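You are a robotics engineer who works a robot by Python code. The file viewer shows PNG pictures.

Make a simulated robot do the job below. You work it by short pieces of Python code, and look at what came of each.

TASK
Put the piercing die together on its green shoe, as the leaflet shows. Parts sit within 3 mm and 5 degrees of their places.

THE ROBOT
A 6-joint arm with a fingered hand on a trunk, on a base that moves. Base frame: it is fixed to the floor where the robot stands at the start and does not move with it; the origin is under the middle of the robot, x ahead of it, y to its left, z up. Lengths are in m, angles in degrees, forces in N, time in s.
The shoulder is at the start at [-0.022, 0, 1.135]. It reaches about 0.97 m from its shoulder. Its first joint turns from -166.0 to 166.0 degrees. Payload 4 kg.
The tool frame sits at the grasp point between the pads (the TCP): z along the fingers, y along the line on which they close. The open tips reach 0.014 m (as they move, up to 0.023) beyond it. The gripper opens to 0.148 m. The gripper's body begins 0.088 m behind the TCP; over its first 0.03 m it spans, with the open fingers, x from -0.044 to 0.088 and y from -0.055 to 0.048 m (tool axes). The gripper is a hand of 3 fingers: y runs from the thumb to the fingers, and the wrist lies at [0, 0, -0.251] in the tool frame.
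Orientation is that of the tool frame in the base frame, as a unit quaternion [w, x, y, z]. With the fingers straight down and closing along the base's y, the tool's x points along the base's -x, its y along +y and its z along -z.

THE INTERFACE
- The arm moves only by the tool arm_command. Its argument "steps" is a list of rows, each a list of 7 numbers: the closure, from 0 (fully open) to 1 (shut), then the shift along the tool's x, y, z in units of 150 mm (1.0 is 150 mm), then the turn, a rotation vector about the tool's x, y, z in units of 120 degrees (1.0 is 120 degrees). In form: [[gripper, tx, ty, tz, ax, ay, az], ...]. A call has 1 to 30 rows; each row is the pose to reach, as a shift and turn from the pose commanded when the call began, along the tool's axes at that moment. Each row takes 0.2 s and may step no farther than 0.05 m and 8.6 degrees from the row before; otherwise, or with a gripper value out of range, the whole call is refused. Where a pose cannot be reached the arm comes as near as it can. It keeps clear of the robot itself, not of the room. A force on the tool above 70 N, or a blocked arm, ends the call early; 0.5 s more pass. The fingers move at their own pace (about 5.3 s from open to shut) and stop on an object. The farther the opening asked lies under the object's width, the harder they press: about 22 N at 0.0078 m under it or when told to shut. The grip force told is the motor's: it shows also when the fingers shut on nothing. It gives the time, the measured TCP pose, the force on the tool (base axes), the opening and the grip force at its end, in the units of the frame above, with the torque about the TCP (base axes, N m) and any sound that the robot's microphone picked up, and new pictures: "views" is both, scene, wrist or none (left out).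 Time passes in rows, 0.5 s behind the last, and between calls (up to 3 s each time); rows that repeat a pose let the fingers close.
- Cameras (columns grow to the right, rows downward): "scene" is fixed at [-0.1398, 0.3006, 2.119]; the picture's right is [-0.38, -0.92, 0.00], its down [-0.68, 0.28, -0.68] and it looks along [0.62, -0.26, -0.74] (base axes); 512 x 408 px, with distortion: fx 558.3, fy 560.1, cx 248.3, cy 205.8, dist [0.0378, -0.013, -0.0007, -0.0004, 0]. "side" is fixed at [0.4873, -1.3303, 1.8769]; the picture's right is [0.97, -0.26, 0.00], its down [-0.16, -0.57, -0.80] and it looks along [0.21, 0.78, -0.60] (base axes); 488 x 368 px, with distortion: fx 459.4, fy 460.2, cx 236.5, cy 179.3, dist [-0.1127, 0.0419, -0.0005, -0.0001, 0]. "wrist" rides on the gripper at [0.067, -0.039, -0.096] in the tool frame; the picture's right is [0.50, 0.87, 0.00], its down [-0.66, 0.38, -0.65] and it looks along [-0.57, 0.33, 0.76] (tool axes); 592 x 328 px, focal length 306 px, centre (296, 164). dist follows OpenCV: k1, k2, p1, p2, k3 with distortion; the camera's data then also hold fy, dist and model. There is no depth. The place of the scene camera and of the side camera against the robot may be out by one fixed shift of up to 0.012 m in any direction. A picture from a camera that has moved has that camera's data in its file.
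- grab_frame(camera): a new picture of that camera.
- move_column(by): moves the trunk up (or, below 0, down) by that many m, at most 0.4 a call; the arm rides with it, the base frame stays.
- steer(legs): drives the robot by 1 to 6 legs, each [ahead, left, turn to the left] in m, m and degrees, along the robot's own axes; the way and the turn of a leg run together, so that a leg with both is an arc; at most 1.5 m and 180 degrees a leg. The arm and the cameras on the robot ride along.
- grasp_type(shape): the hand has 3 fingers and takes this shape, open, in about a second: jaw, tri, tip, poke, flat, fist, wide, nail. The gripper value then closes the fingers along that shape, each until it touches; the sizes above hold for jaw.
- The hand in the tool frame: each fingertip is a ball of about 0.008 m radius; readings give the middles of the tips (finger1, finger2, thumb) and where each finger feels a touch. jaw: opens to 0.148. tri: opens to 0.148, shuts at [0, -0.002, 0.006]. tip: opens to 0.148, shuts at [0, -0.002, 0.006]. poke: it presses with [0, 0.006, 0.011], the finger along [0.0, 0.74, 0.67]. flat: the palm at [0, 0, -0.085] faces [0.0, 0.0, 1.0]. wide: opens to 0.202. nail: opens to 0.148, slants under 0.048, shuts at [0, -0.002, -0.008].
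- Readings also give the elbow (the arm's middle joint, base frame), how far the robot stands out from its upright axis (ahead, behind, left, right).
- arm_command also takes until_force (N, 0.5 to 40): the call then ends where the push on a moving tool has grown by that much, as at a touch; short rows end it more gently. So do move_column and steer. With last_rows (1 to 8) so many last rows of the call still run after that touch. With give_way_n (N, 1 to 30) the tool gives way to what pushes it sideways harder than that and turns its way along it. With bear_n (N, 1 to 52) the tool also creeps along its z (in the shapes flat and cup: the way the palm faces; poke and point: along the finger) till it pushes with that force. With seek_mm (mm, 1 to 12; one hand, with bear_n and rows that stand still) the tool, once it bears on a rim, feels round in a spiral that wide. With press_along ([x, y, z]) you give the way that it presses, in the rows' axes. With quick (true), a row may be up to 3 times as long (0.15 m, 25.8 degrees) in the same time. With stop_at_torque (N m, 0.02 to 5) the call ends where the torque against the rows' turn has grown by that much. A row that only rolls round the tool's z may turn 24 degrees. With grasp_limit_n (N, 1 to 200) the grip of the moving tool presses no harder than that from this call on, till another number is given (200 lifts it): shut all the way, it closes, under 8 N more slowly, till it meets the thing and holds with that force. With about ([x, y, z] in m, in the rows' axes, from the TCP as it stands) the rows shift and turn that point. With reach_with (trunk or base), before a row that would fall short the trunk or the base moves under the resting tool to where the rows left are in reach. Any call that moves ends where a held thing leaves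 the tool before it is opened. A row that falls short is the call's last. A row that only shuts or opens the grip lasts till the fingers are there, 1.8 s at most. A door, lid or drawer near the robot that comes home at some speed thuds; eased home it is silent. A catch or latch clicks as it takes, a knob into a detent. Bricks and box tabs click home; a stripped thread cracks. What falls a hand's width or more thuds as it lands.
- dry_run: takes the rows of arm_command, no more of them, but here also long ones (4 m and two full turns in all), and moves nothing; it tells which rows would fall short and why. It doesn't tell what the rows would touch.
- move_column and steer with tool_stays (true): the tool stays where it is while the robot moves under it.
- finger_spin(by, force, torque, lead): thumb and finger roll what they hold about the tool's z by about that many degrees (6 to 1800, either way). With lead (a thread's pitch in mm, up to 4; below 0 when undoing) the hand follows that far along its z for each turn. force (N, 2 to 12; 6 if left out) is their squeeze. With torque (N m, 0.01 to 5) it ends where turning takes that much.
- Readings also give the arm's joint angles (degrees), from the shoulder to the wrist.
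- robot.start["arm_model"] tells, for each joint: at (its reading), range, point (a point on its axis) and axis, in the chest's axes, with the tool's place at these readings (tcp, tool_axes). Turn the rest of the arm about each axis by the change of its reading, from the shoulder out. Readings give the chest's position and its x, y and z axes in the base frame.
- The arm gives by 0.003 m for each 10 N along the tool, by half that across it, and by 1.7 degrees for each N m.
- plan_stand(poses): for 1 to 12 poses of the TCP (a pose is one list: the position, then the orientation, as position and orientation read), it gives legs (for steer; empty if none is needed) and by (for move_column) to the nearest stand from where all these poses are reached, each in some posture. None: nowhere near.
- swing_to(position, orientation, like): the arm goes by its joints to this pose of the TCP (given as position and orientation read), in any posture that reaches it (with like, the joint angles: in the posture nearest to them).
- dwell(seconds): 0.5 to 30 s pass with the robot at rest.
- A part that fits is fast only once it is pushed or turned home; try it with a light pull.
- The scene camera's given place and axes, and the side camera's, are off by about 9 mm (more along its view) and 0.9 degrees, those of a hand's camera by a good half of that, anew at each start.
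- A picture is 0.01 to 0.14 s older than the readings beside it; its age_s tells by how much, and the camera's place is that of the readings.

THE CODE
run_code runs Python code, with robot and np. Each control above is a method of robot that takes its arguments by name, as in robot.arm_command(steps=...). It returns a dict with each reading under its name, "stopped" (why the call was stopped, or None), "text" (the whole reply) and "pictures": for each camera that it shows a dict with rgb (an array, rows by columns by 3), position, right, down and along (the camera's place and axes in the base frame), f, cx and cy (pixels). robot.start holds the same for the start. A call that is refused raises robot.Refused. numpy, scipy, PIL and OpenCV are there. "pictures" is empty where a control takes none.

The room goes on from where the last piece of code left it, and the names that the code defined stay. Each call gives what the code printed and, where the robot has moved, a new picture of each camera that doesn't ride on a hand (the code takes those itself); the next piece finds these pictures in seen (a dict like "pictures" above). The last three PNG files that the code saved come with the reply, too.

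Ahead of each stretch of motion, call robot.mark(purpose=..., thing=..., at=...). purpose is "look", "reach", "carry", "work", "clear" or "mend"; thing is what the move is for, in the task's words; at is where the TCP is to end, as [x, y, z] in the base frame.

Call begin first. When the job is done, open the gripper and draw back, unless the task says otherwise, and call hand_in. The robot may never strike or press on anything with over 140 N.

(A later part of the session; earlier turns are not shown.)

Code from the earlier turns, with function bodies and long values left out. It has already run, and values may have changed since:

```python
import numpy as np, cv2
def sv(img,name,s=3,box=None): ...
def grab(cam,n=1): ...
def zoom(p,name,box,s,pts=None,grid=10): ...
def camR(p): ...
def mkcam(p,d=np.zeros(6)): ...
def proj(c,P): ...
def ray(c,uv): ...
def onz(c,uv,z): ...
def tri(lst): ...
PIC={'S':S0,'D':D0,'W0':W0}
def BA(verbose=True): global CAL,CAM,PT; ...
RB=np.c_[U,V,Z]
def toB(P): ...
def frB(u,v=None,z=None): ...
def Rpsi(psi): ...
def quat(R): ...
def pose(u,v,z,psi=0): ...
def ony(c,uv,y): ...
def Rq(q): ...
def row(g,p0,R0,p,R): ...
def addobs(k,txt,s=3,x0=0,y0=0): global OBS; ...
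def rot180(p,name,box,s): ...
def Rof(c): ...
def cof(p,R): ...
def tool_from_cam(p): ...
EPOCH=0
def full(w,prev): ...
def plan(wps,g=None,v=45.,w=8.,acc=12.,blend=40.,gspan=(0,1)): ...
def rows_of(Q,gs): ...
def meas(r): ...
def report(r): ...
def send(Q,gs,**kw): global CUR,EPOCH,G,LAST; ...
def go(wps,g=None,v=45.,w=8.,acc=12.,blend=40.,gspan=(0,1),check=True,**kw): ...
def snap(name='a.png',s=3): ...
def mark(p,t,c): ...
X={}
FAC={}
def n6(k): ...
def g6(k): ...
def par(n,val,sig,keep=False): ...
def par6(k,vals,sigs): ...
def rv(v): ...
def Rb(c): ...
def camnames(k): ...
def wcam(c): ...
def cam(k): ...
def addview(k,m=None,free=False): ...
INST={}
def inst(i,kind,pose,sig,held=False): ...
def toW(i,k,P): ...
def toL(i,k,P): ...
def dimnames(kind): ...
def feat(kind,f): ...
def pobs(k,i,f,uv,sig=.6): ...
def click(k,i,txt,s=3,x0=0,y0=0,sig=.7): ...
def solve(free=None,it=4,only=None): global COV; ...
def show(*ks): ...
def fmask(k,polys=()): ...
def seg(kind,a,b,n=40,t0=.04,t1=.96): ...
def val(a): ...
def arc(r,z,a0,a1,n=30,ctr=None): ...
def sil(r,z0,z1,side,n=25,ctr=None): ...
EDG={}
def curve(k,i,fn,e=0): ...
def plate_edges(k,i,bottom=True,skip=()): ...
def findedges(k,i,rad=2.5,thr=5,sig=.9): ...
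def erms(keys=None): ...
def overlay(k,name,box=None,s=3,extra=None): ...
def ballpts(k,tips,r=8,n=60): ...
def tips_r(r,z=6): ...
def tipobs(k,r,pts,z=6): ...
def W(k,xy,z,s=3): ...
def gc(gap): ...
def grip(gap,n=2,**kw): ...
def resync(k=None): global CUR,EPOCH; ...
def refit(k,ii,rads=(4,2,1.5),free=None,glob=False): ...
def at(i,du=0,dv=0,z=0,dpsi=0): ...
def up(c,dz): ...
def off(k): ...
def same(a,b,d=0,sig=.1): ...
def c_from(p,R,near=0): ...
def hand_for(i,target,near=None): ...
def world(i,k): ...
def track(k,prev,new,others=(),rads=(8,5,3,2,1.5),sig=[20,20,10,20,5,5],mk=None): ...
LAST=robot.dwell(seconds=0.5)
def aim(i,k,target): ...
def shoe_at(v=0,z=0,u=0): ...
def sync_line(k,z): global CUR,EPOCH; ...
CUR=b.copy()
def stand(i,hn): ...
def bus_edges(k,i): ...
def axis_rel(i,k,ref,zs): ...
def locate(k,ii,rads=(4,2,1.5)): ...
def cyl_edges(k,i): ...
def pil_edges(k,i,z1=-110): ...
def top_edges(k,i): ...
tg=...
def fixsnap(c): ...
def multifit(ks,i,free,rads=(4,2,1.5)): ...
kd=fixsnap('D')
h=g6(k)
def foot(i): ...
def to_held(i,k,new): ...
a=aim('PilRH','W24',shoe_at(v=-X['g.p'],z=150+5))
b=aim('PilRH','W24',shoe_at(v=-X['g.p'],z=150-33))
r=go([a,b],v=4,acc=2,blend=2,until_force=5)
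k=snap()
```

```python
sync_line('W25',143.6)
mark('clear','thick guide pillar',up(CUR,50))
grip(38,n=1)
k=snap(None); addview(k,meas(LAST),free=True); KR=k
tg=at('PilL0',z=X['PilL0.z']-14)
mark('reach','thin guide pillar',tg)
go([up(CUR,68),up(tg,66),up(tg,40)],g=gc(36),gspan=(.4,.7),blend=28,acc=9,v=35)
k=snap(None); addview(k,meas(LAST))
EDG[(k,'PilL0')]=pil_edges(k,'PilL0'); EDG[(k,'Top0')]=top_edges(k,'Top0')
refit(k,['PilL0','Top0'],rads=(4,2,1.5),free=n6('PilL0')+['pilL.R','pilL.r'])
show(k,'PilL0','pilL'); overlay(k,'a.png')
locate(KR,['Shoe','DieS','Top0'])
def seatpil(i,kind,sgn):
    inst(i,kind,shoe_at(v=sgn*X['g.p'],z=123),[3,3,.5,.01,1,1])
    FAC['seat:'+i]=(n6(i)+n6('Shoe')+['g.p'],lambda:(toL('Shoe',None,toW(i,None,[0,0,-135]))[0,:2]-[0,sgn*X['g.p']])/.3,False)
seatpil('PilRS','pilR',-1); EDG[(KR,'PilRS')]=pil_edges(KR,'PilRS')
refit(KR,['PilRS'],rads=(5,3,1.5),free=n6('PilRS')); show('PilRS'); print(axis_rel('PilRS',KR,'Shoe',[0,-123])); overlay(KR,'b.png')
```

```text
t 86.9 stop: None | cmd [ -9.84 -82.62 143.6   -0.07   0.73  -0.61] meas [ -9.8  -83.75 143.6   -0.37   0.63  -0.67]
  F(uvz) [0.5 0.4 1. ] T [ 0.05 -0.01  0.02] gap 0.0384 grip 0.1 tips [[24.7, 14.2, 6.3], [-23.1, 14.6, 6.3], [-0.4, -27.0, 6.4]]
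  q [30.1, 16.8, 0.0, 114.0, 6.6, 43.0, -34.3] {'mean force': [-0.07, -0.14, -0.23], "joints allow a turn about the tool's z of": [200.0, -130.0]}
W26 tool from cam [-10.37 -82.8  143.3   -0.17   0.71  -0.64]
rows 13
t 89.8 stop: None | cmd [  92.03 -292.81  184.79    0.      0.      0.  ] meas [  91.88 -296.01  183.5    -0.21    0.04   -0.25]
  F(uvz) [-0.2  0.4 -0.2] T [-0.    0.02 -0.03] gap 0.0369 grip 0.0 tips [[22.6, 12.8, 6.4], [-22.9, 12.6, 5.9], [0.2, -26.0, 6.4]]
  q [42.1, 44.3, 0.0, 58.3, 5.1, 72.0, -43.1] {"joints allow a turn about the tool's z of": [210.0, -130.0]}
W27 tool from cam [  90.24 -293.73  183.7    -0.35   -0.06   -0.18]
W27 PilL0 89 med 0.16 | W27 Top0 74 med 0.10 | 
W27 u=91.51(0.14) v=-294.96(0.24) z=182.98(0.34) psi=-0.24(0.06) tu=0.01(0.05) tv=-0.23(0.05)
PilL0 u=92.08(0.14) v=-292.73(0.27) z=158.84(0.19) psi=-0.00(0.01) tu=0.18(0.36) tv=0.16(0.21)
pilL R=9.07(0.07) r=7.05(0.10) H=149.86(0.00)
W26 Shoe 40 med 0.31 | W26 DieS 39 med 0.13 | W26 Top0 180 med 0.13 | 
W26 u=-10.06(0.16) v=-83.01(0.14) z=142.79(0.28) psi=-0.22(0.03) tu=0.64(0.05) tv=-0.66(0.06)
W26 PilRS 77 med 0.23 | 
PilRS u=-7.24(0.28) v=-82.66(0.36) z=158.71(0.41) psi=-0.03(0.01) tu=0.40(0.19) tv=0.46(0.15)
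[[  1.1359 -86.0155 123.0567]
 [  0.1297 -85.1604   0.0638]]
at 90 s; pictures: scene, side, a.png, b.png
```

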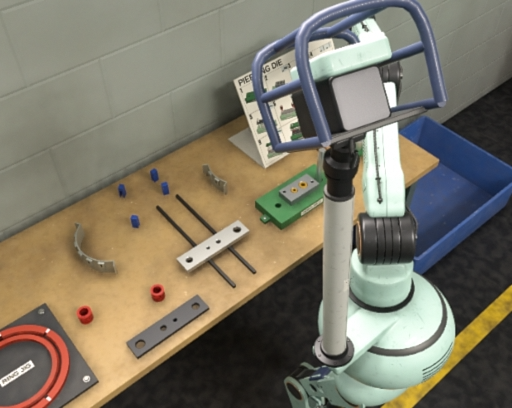

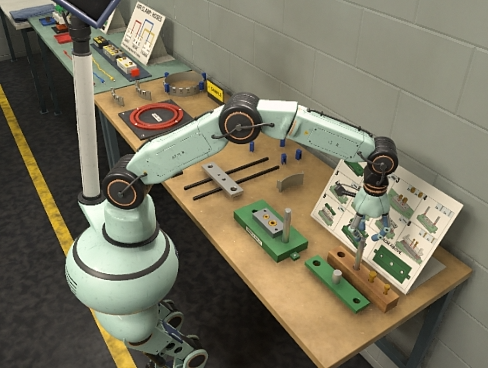

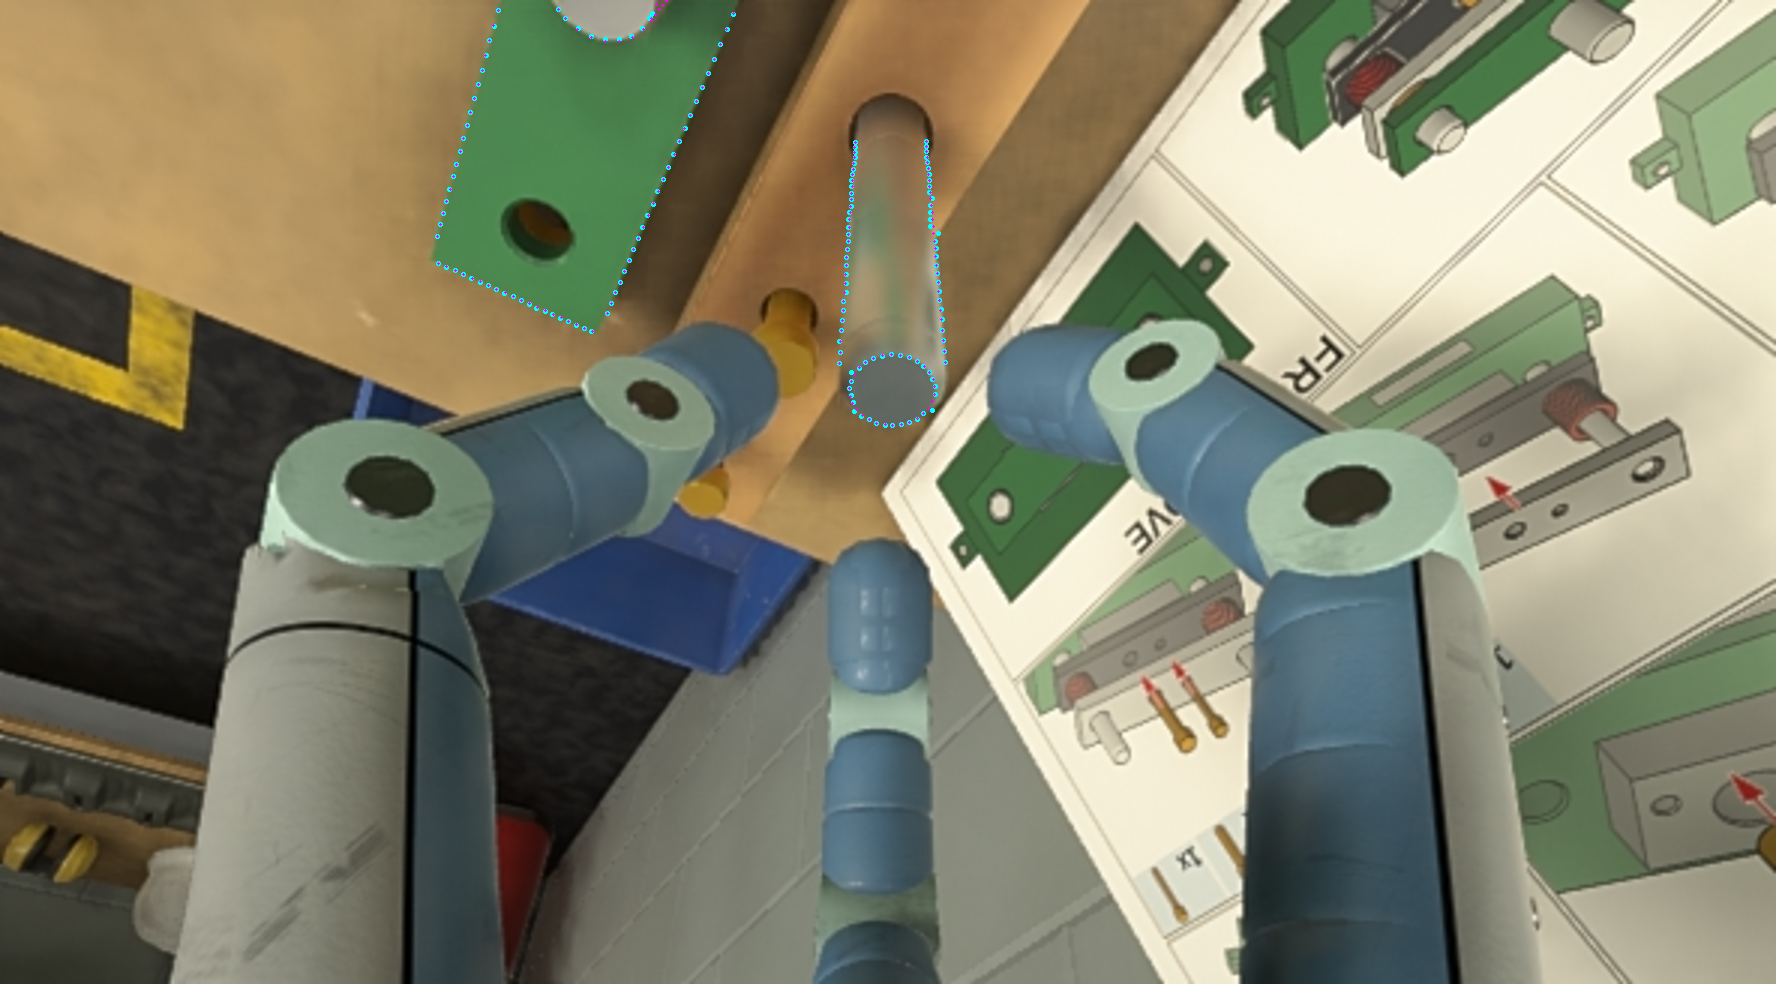

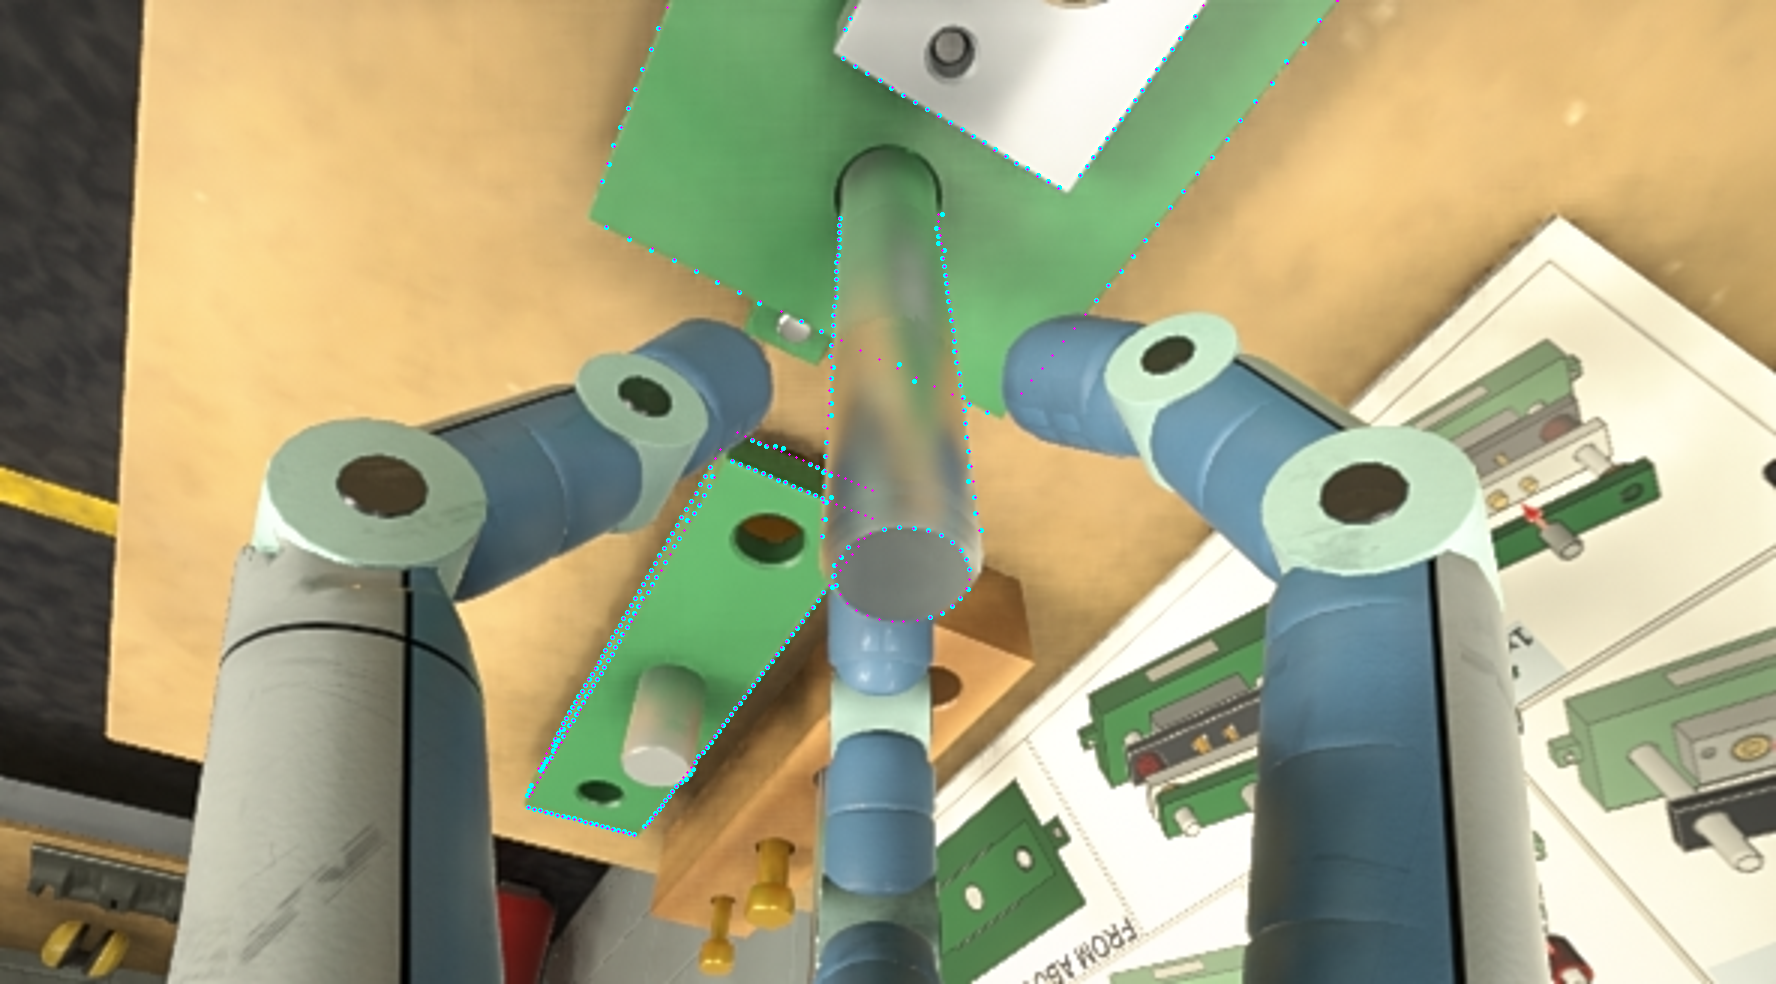

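```python
tg=at('PilL0',z=X['PilL0.z']-14)-off('W27')*.7; print(tg)
go([up(tg,28),tg],v=14,acc=5,blend=8,g=gc(29))
r=grip(0,n=1,grasp_limit_n=14)
if r['grasp_force']>10 and r['finger_gap']>.010:
    tg=shoe_at(v=X['g.p']); tg[2]=184; tg[1]+=.6
    mark('carry','thin guide pillar',up(tg,-40))
    r=go([up(CUR,68),(78,-60,212),up(tg,28),tg],v=32,acc=5,blend=24)
k=snap(); addview(k,meas(LAST),free=True); locate(k,['Shoe','DieS','Top0'])
kd=fixsnap('D'); ks=fixsnap('S')
h=g6(k); inst('PilL1','pilL',[h[0],h[1],h[2]+14,0,0,0],[5,5,3,.01,3,3])
EDG[(k,'PilL1')]=pil_edges(k,'PilL1',-140)+foot('PilL1')
for kk in(kd,ks): EDG[(kk,'PilL1')]=[sil('pilL.R',-60,-140,s,20) for s in(1,-1)]
multifit([k],'PilL1',n6('PilL1'),rads=(6,4,2)); multifit([k,kd,ks],'PilL1',n6('PilL1'),rads=(2,1.5))
show('PilL1'); print(axis_rel('PilL1',k,'Shoe',[0,-X['pilL.H']]))
overlay(k,'a.png'); overlay(ks,'b.png',(245,140,325,225),12)
```

```text
[  92.4465 -291.227   146.1085    0.1691    0.        0.    ]
rows 6
t 91.3 stop: None | cmd [  92.45 -291.23  146.11    0.17    0.      0.  ] meas [  94.04 -292.07  144.6     0.21   -0.12   -0.23]
  F(uvz) [ 0.3 -1.5  0. ] T [-0.03  0.02 -0.01] gap 0.0281 grip 0.2 tips [[19.4, 10.4, 5.5], [-19.3, 12.5, 6.1], [0.4, -22.0, 5.9]]
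  q [41.4, 46.0, 0.0, 61.6, 5.2, 67.0, -43.4] {"joints allow a turn about the tool's z of": [210.0, -130.0]}
t 92.5 stop: None | cmd [  92.45 -291.23  146.11    0.17    0.      0.  ] meas [  94.33 -292.47  143.7     0.21   -0.12   -0.23]
  F(uvz) [ 0.5  0.4 -0.3] T [ 0.04 -0.   -0.01] gap 0.0132 grip 13.8 tips [[11.8, 7.6, 5.9], [-13.2, 8.1, 5.1], [0.3, -13.4, 4.8]]
  q [41.4, 46.0, 0.0, 61.6, 5.2, 67.0, -43.4] {'mean force': [0.08, -0.14, 0.37], 'touch': [[0.0059, 0.0048, 0.0061], [-0.0095, 0.0052, 0.0058], [-0.0014, -0.0079, 0.0051]], "joints allow a turn about the tool's z of": [210.0, -130.0]}
rows 22
t 97.4 stop: None | cmd [ -8.24  88.95 184.    -0.03   0.     0.  ] meas [ -8.5   87.84 183.6    0.21   0.16  -0.02]
  F(uvz) [-0.6  1.  -2.2] T [-0.01  0.   -0.02] gap 0.0128 grip 13.9 tips [[11.8, 7.6, 5.9], [-13.2, 8.1, 5.1], [-0.1, -13.3, 5.8]]
  q [6.4, 5.9, 0.0, 121.0, 1.3, 46.1, -7.5] {'touch': [[0.0067, 0.0041, 0.0061], [-0.0094, 0.0046, 0.0051], [-0.0017, -0.0081, 0.0057]], "joints allow a turn about the tool's z of": [180.0, -160.0]}
W28 tool from cam [ -8.06  89.53 183.01   0.24   0.19   0.1 ]
W28 Shoe 97 med 0.16 | W28 DieS 71 med 0.41 | W28 Top0 87 med 0.30 | 
W28 u=-8.51(0.19) v=88.42(0.20) z=183.07(0.31) psi=0.22(0.04) tu=0.19(0.05) tv=0.07(0.06)
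W28 PilL1 75 med 0.13 | 
W28 PilL1 75 med 0.13 | D2 PilL1 40 med 0.37 | S1 PilL1 38 med 0.40 | 
PilL1 u=-6.52(0.41) v=85.14(0.67) z=197.31(0.85) psi=-0.00(0.01) tu=1.01(0.21) tv=0.68(0.14)
[[  1.7587  81.7772 161.6638]
 [ -0.0493  84.4146  11.837 ]]
at 97 s; pictures: scene, side, a.png, b.png
```

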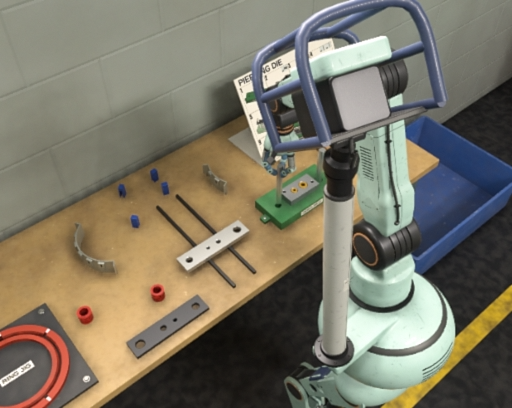

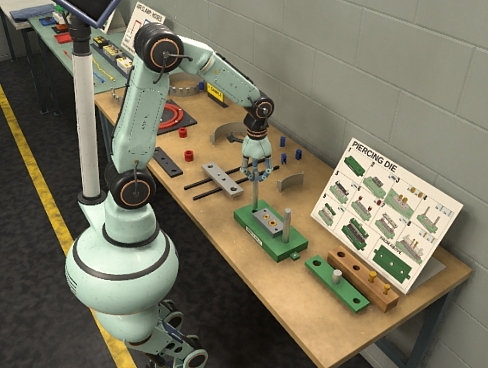

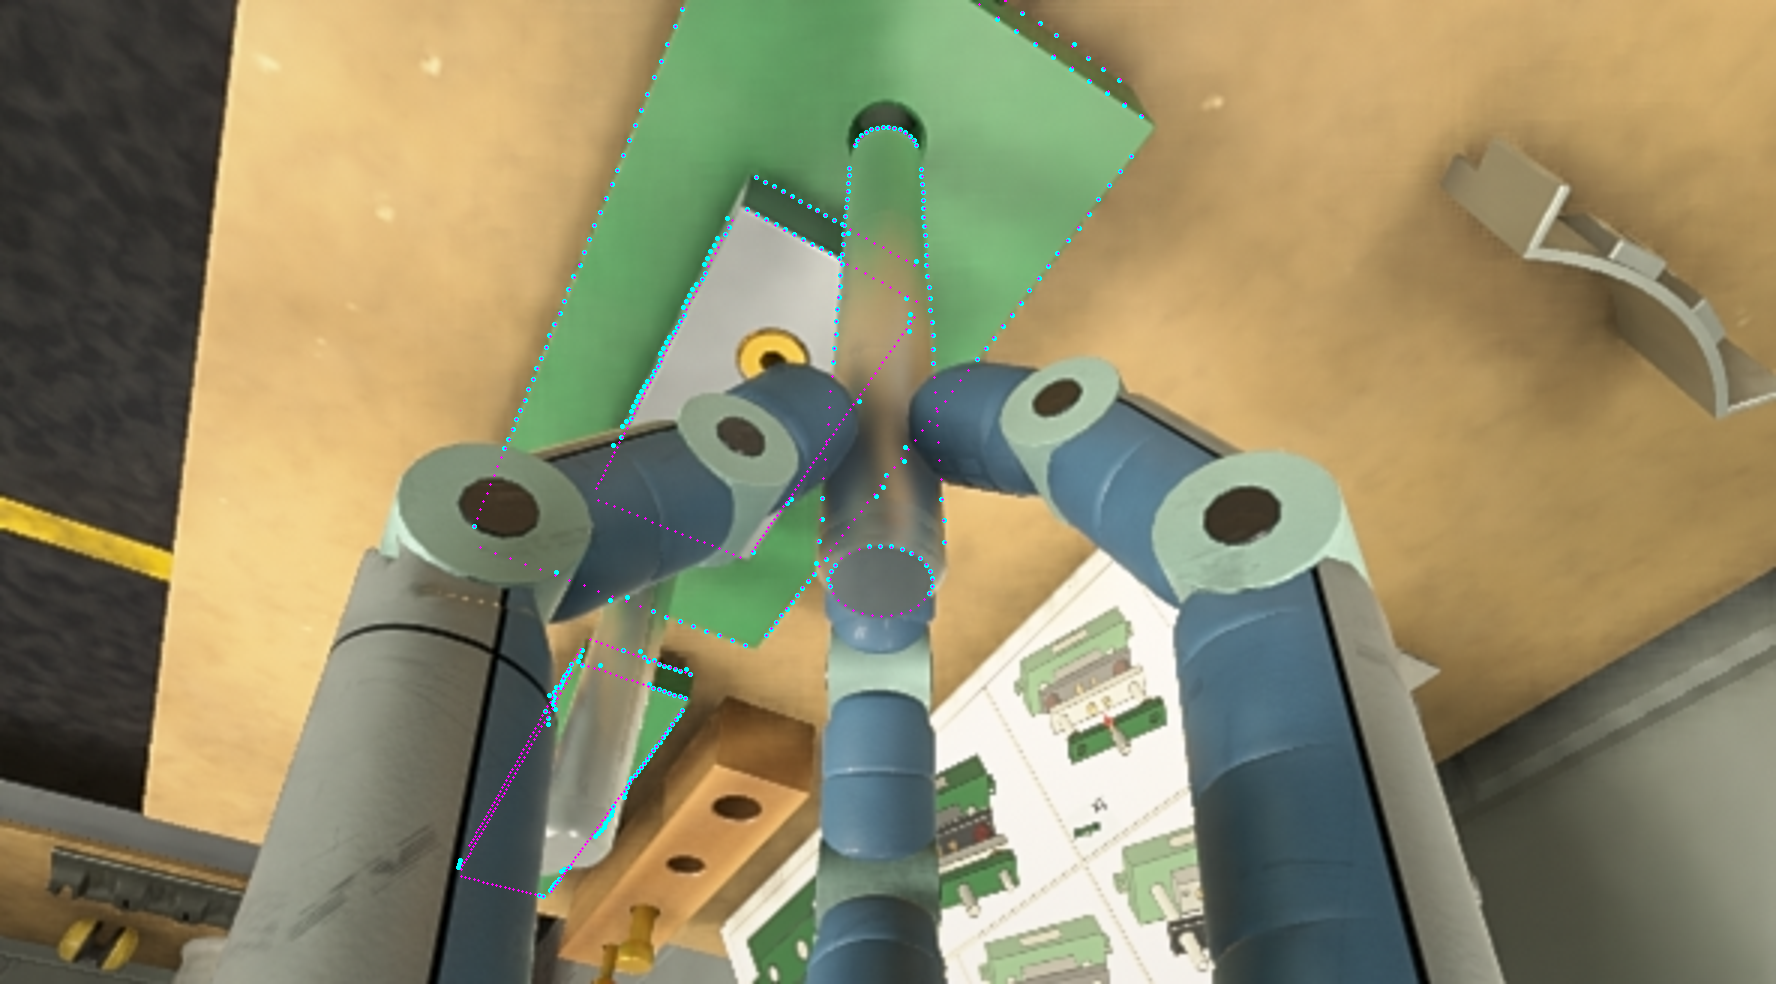

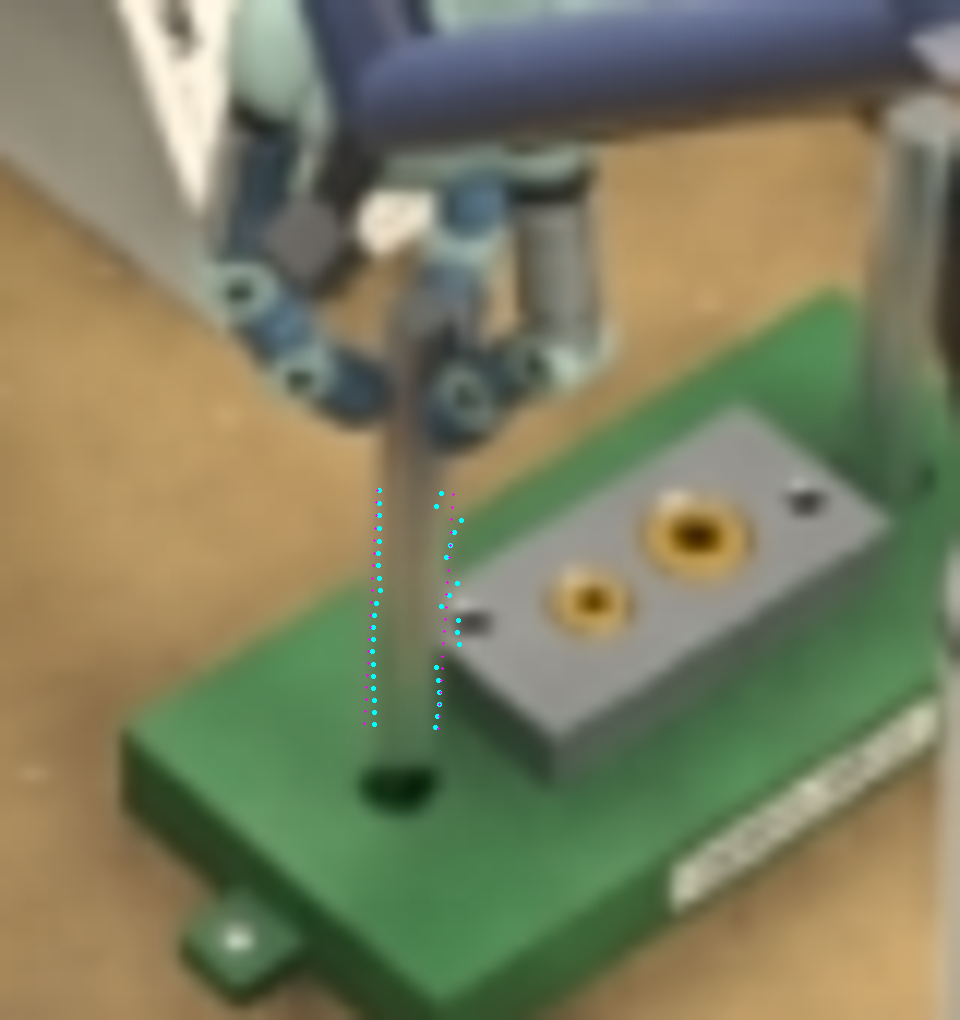

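```python
FAC.pop('ed:W28:Top0'); FAC.pop('ed:S1:PilL1'); FAC.pop('ed:D2:PilL1'); FAC.pop('ed:D1:PilR1')
to_held('PilL1','W28','PilLH')
a=aim('PilLH','W28',shoe_at(v=X['g.p'],z=150+4)); z=a[2]; a=(a+CUR+np.array([0,.4,0,0,0,0]))/2; a[2]=z; b=up(a,-36); print(a,b)
r=go([a,b],v=4,acc=2,blend=2,until_force=5)
k=snap(); addview(k,meas(LAST),free=True); locate(k,['Shoe'])
```

```text
[ -9.0364  90.6329 176.2577  -0.0517  -0.5034  -0.3394] [ -9.0364  90.6329 140.2577  -0.0517  -0.5034  -0.3394]
rows 13
!! STOPPED: CUR needs a resync
t 100.5 stop: stopped in row 13: the force on the tool changed by as much as was asked; the commanded pose now lies on the row's line, as far along as the tool got | cmd [ -9.04  90.63 140.26  -0.05  -0.5   -0.34] meas [ -8.88  89.32 144.6   -0.21   0.02  -0.41]
  F(uvz) [ 0.3  0.2 -2.4] T [ 0.03 -0.01  0.  ] gap 0.0132 grip 14.1 tips [[11.9, 6.8, 5.2], [-13.3, 6.8, 5.7], [-0.1, -13.3, 5.8]]
  q [6.0, 9.9, 0.0, 123.7, 1.0, 39.1, -6.4] {'touch': [[0.0077, 0.0039, 0.0046], [-0.0094, 0.0043, 0.0053], [-0.0012, -0.0081, 0.0058]], "joints allow a turn about the tool's z of": [180.0, -160.0], 'stopped in row 13': "the force on the tool changed by as much as was asked; the commanded pose now lies on the row's line, as far along as the tool got"}
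W29 tool from cam [ -9.96  91.77 144.03  -0.3   -0.03  -0.28]
W29 Shoe 98 med 0.17 | 
W29 u=-9.08(0.17) v=89.87(0.17) z=143.71(0.30) psi=-0.26(0.05) tu=-0.03(0.06) tv=-0.35(0.06)
at 100 s; pictures: scene, side, a.png
```

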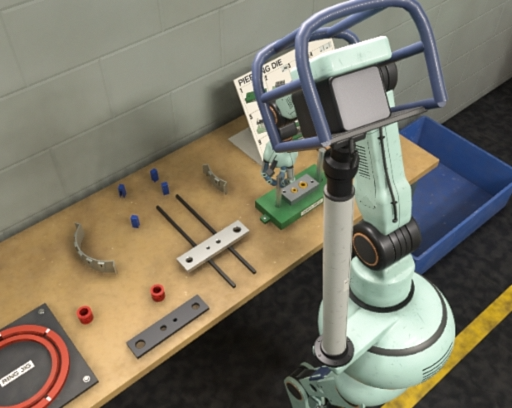

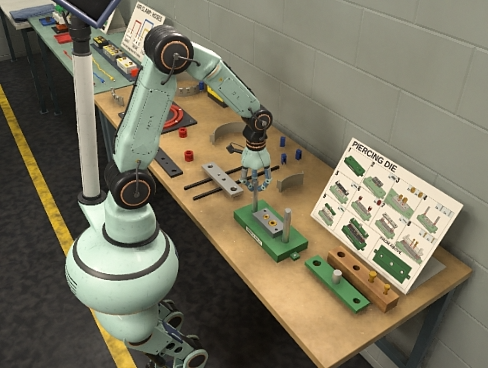

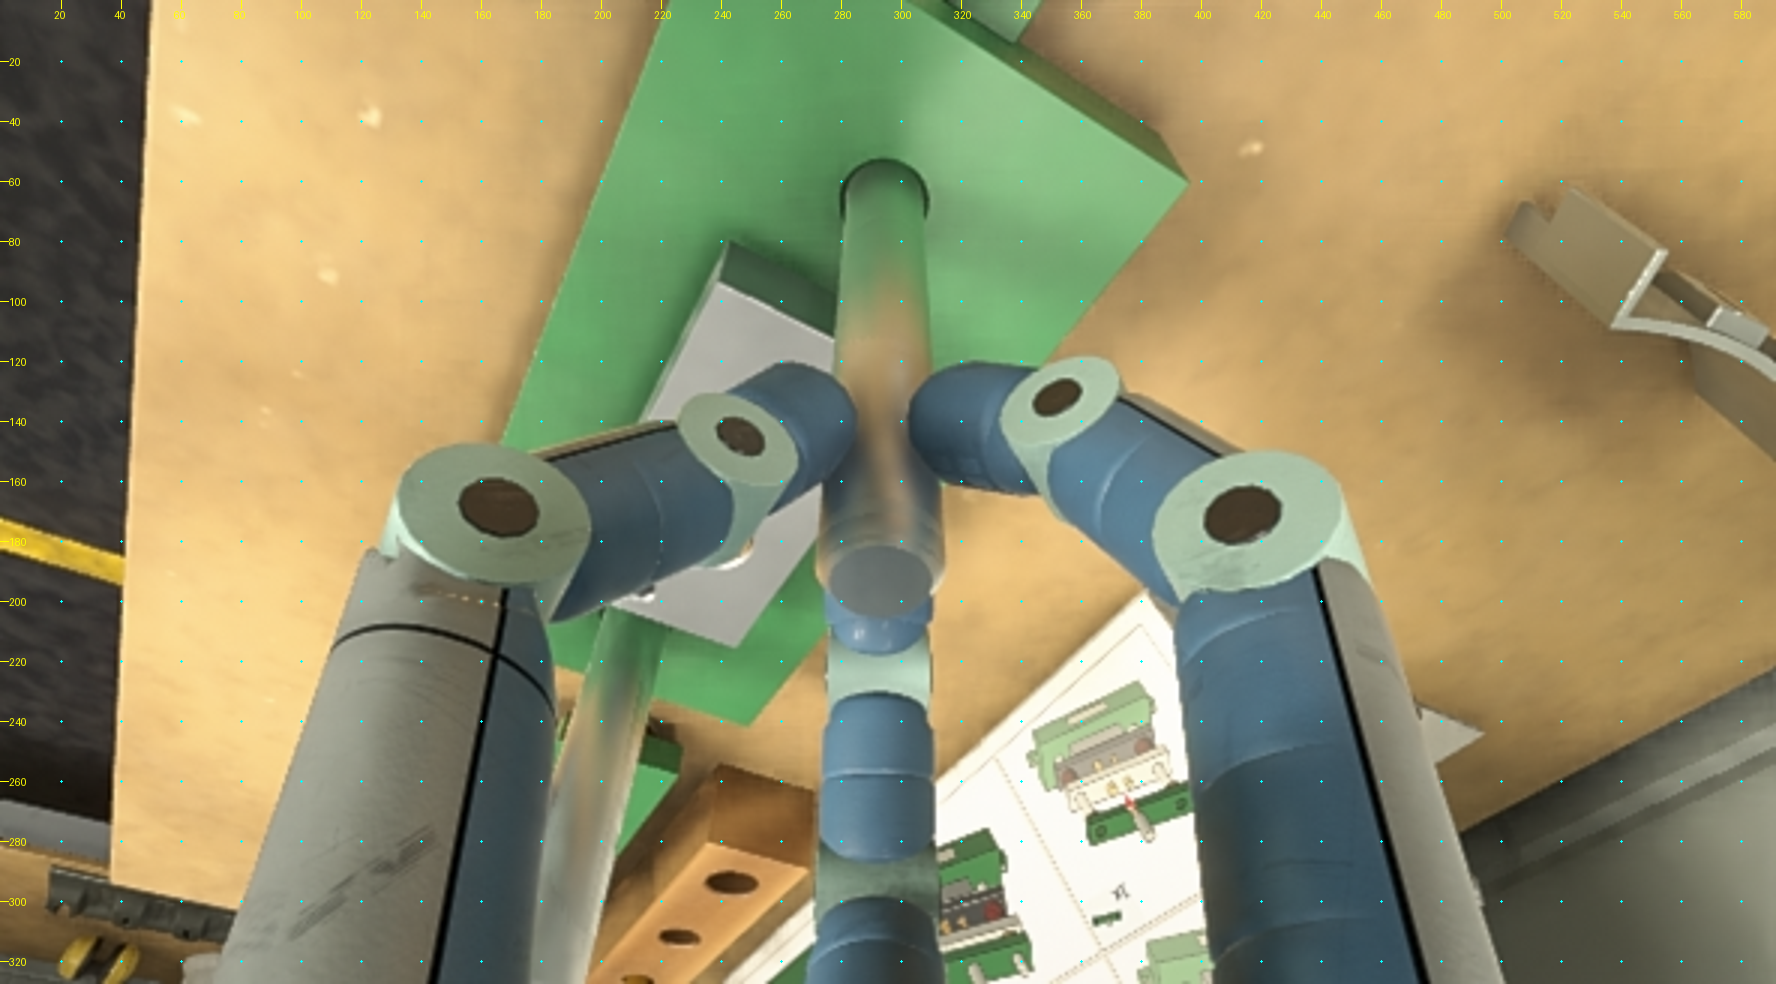

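```python
sync_line('W29',144.6)
mark('clear','thin guide pillar',up(CUR,50))
grip(36,n=1)
k=snap(None); addview(k,meas(LAST),free=True); locate(k,['Shoe'])
seatpil('PilLS','pilL',1); EDG[(k,'PilLS')]=pil_edges(k,'PilLS')
refit(k,['PilLS'],rads=(5,3,1.5),free=n6('PilLS')); show('PilLS'); print(axis_rel('PilLS',k,'Shoe',[0,-123])); overlay(k,'a.png')
# hole sizes of the long plates
def dia(k,z,pts):
    P=W(k,pts,z)[:,:2]; A=np.c_[2*P,np.ones(len(P))]; s=np.linalg.lstsq(A,(P**2).sum(1),rcond=None)[0]; return s[:2],2*np.sqrt(s[2]+s[:2]@s[:2])
print('hol pL',dia('W2',X['Hol0.z'],[(1393,92),(1508,58),(1468,19),(1436,130)]),dia('W2',X['Hol0.z']-1.2,[(1398,92),(1497,55),(1463,26),(1434,120)]))
print('hol hR',dia('W7',X['Hol0.z'],[(1440,472),(1526,452),(1495,431),(1472,494)]))
zoom(PIC['W19'],'b.png',(0,60,100,250),7)
```

```text
t 101.8 stop: None | cmd [ -9.04  90.63 144.6   -0.05  -0.5   -0.34] meas [ -9.21  89.63 144.5   -0.21   0.02  -0.41]
  F(uvz) [-0.1 -0.5  0.4] T [0.01 0.02 0.05] gap 0.0357 grip 0.0 tips [[23.0, 12.7, 7.1], [-22.6, 13.2, 5.6], [-0.4, -26.2, 5.7]]
  q [6.0, 9.9, 0.0, 123.8, 1.0, 39.0, -6.4] {'mean force': [0.13, 0.04, -0.17], "joints allow a turn about the tool's z of": [180.0, -160.0]}
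W30 tool from cam [-10.33  92.09 143.96  -0.3   -0.05  -0.3 ]
W30 Shoe 102 med 0.19 | 
W30 u=-9.36(0.17) v=90.20(0.17) z=143.85(0.30) psi=-0.27(0.05) tu=-0.04(0.06) tv=-0.36(0.06)
W30 PilLS 78 med 0.14 | 
PilLS u=-7.14(0.30) v=86.63(0.44) z=158.66(0.44) psi=-0.03(0.01) tu=0.72(0.22) tv=0.43(0.15)
[[  1.1304  83.2666 123.019 ]
 [  0.1902  84.825    0.0325]]
hol pL (array([  2.0794, 408.1081]), np.float64(21.711906364073386)) (array([  1.9954, 408.1427]), np.float64(18.58315885958446))
hol hR (array([  2.0922, 342.8042]), np.float64(11.497611107018098))
at 102 s; pictures: scene, side, a.png, b.png
```

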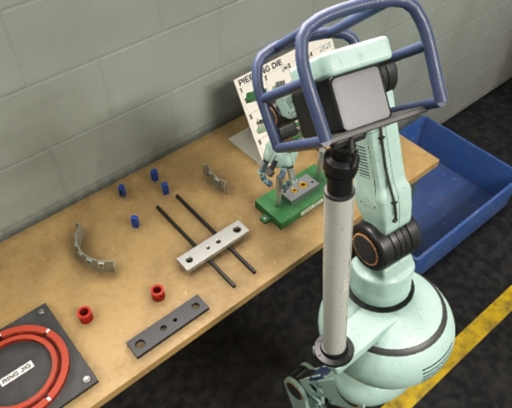

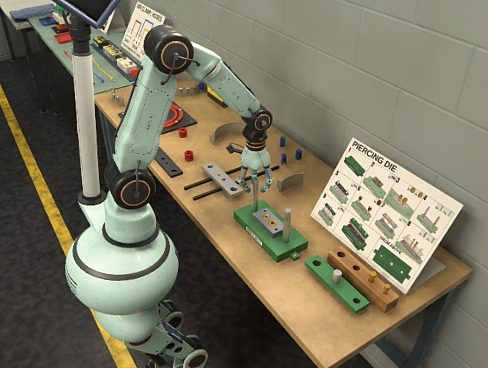

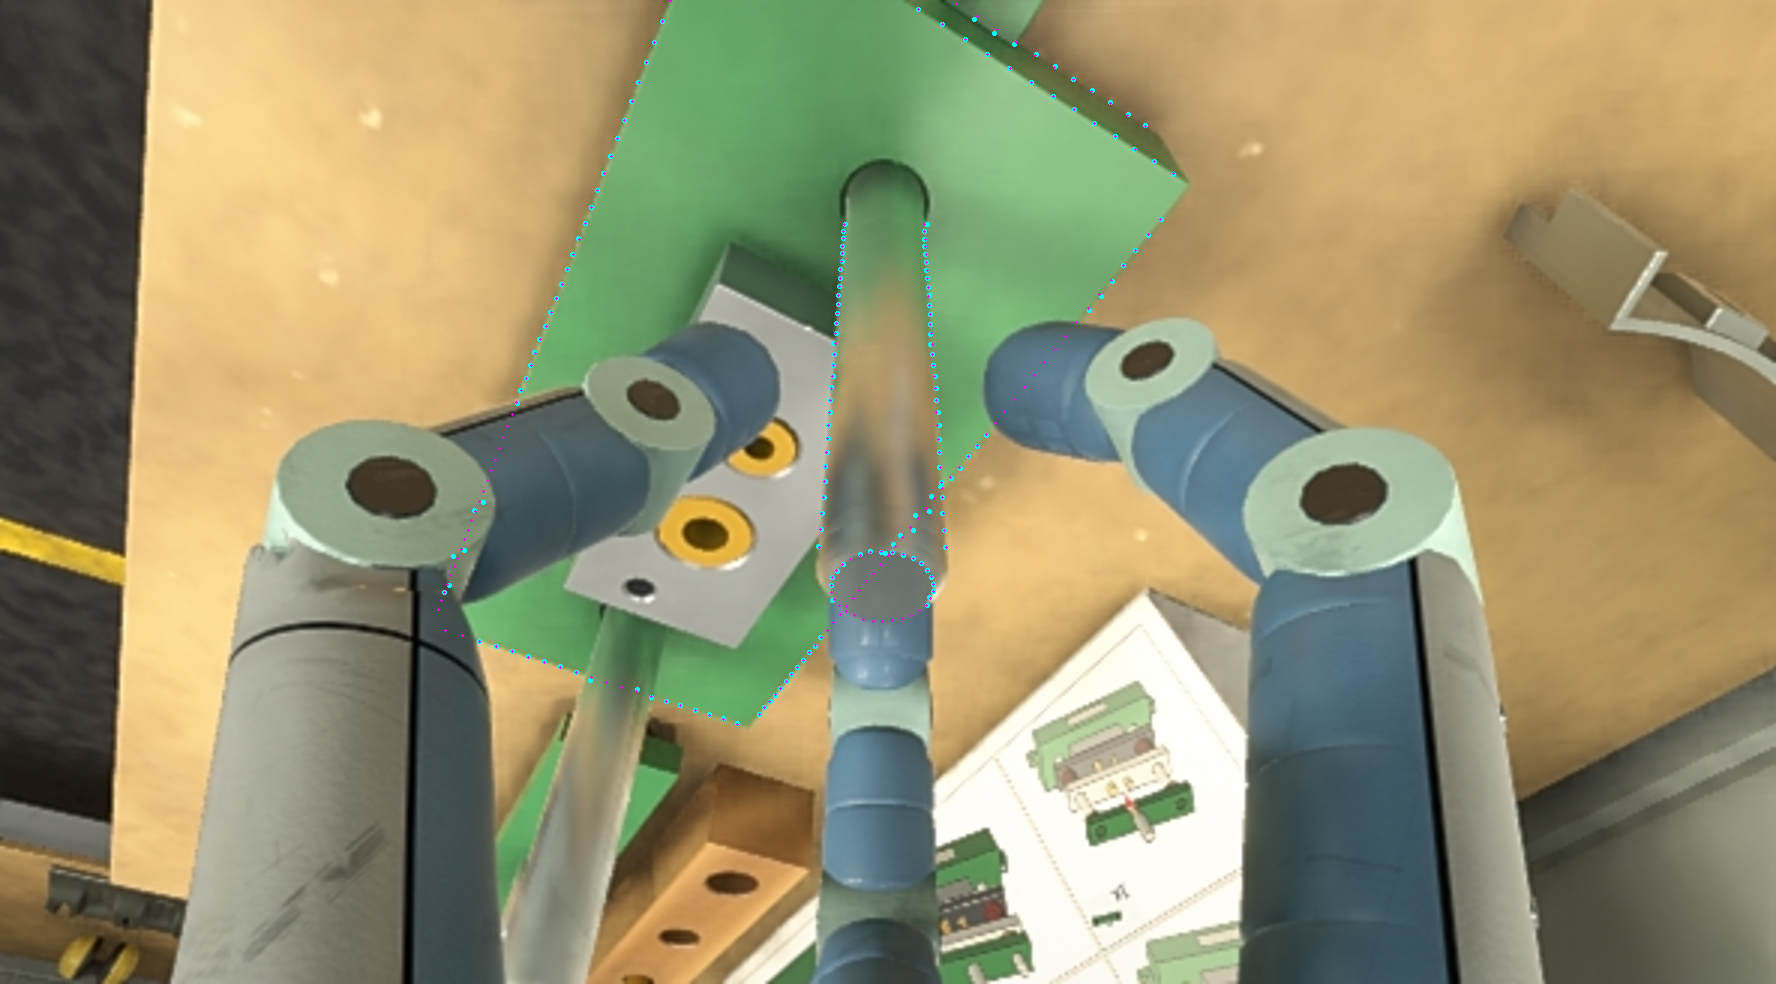

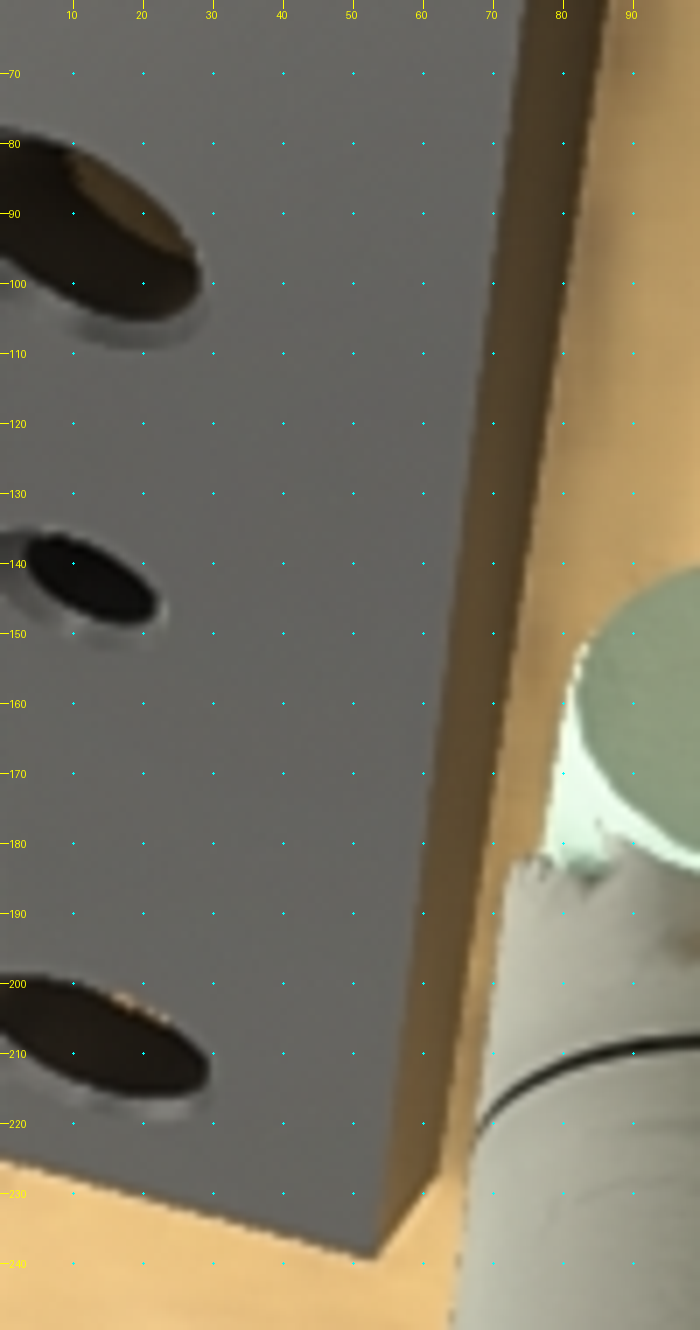

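```python
c=up(CUR,55); c[3:]=0
go([c],v=25,acc=8)
tg=at('Str0',25,1.15,X['table.z']+17.2); print(tg)
mark('reach','stripper plate',tg)
def walk(legs):
    global LAST,CUR,EPOCH
    b0=np.array(LAST['chest position']); c0=CUR.copy()
    LAST=robot.steer(legs=legs); report(LAST); print(LAST['robot x, y, heading'],toB(list(LAST['robot x, y, heading'][:2])+[0]))
    resync(); pred=c0[:3]+(np.array(LAST['chest position'])-b0)@RB*1000; print('pred',pred)
    CUR[4:]=c0[4:]; CUR[2]=c0[2]
walk([[0,0.13,0]])
go([(-100,430,170,110),up(tg,90),up(tg,32)],g=gc(112),gspan=(0,.6),blend=50,acc=10,w=8.3)
k=snap(); addview(k,meas(LAST)); locate(k,['Str0']); overlay(k,'a.png')
```

```text
rows 5
t 103.1 stop: None | cmd [ -9.04  90.63 199.6    0.     0.     0.  ] meas [ -8.6   89.55 199.5    0.21   0.23  -0.12]
  F(uvz) [ 0.6 -0.3 -0.6] T [0.02 0.02 0.03] gap 0.0355 grip 0.1 tips [[23.0, 12.7, 7.1], [-21.7, 12.5, 6.6], [-0.4, -26.2, 5.7]]
  q [6.2, 4.2, 0.0, 120.2, 1.3, 48.5, -7.2] {"joints allow a turn about the tool's z of": [180.0, -160.0]}
[-145.361   561.1055   21.6162  179.9549    0.        0.    ]
t 104.9 stop: None | cmd [ -9.04  90.63 199.6    0.     0.     0.  ] meas [ -8.75 215.21 199.6    0.3    0.16  -0.02]
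  F(uvz) [-0.2  0.1  0.7] T [ 0.05  0.02 -0.01] gap 0.0355 grip 0.0 tips [[23.0, 12.7, 7.1], [-21.7, 12.5, 6.6], [-0.4, -26.2, 5.7]]
  q [6.3, 4.3, 0.0, 120.2, 1.3, 48.5, -7.3] {}
[0.4542, -0.1511, 17.5] [-377.2383  251.7092 -844.    ]
resync [ -9.24 215.72 199.21   0.32   0.2   -0.01]
pred [ -8.8467 215.3546 201.5   ]
rows 27
t 110.7 stop: None | cmd [-145.36  561.11   53.62  179.95    0.      0.  ] meas [-146.21  562.81   52.8   179.63    0.      0.  ]
  F(uvz) [ 0.7 -0.6  0.1] T [-0.    0.02  0.01] gap 0.11 grip 0.1 tips [[55.2, 31.3, 5.3], [-54.8, 31.9, 6.2], [0.0, -64.7, 6.1]]
  q [-50.4, 24.6, 0.0, 125.2, -12.4, 26.1, -118.3] {"joints allow a turn about the tool's z of": [290.0, -50.0]}
W31 tool from cam [-146.13  562.42   52.65  179.74    0.01   -0.08]
W31 Str0 95 med 0.08 | 
W31 u=-145.77(0.07) v=561.96(0.33) z=52.93(0.22) psi=179.74(0.05) tu=0.01(0.06) tv=-0.03(0.06)
at 111 s; pictures: scene, side, a.png
```

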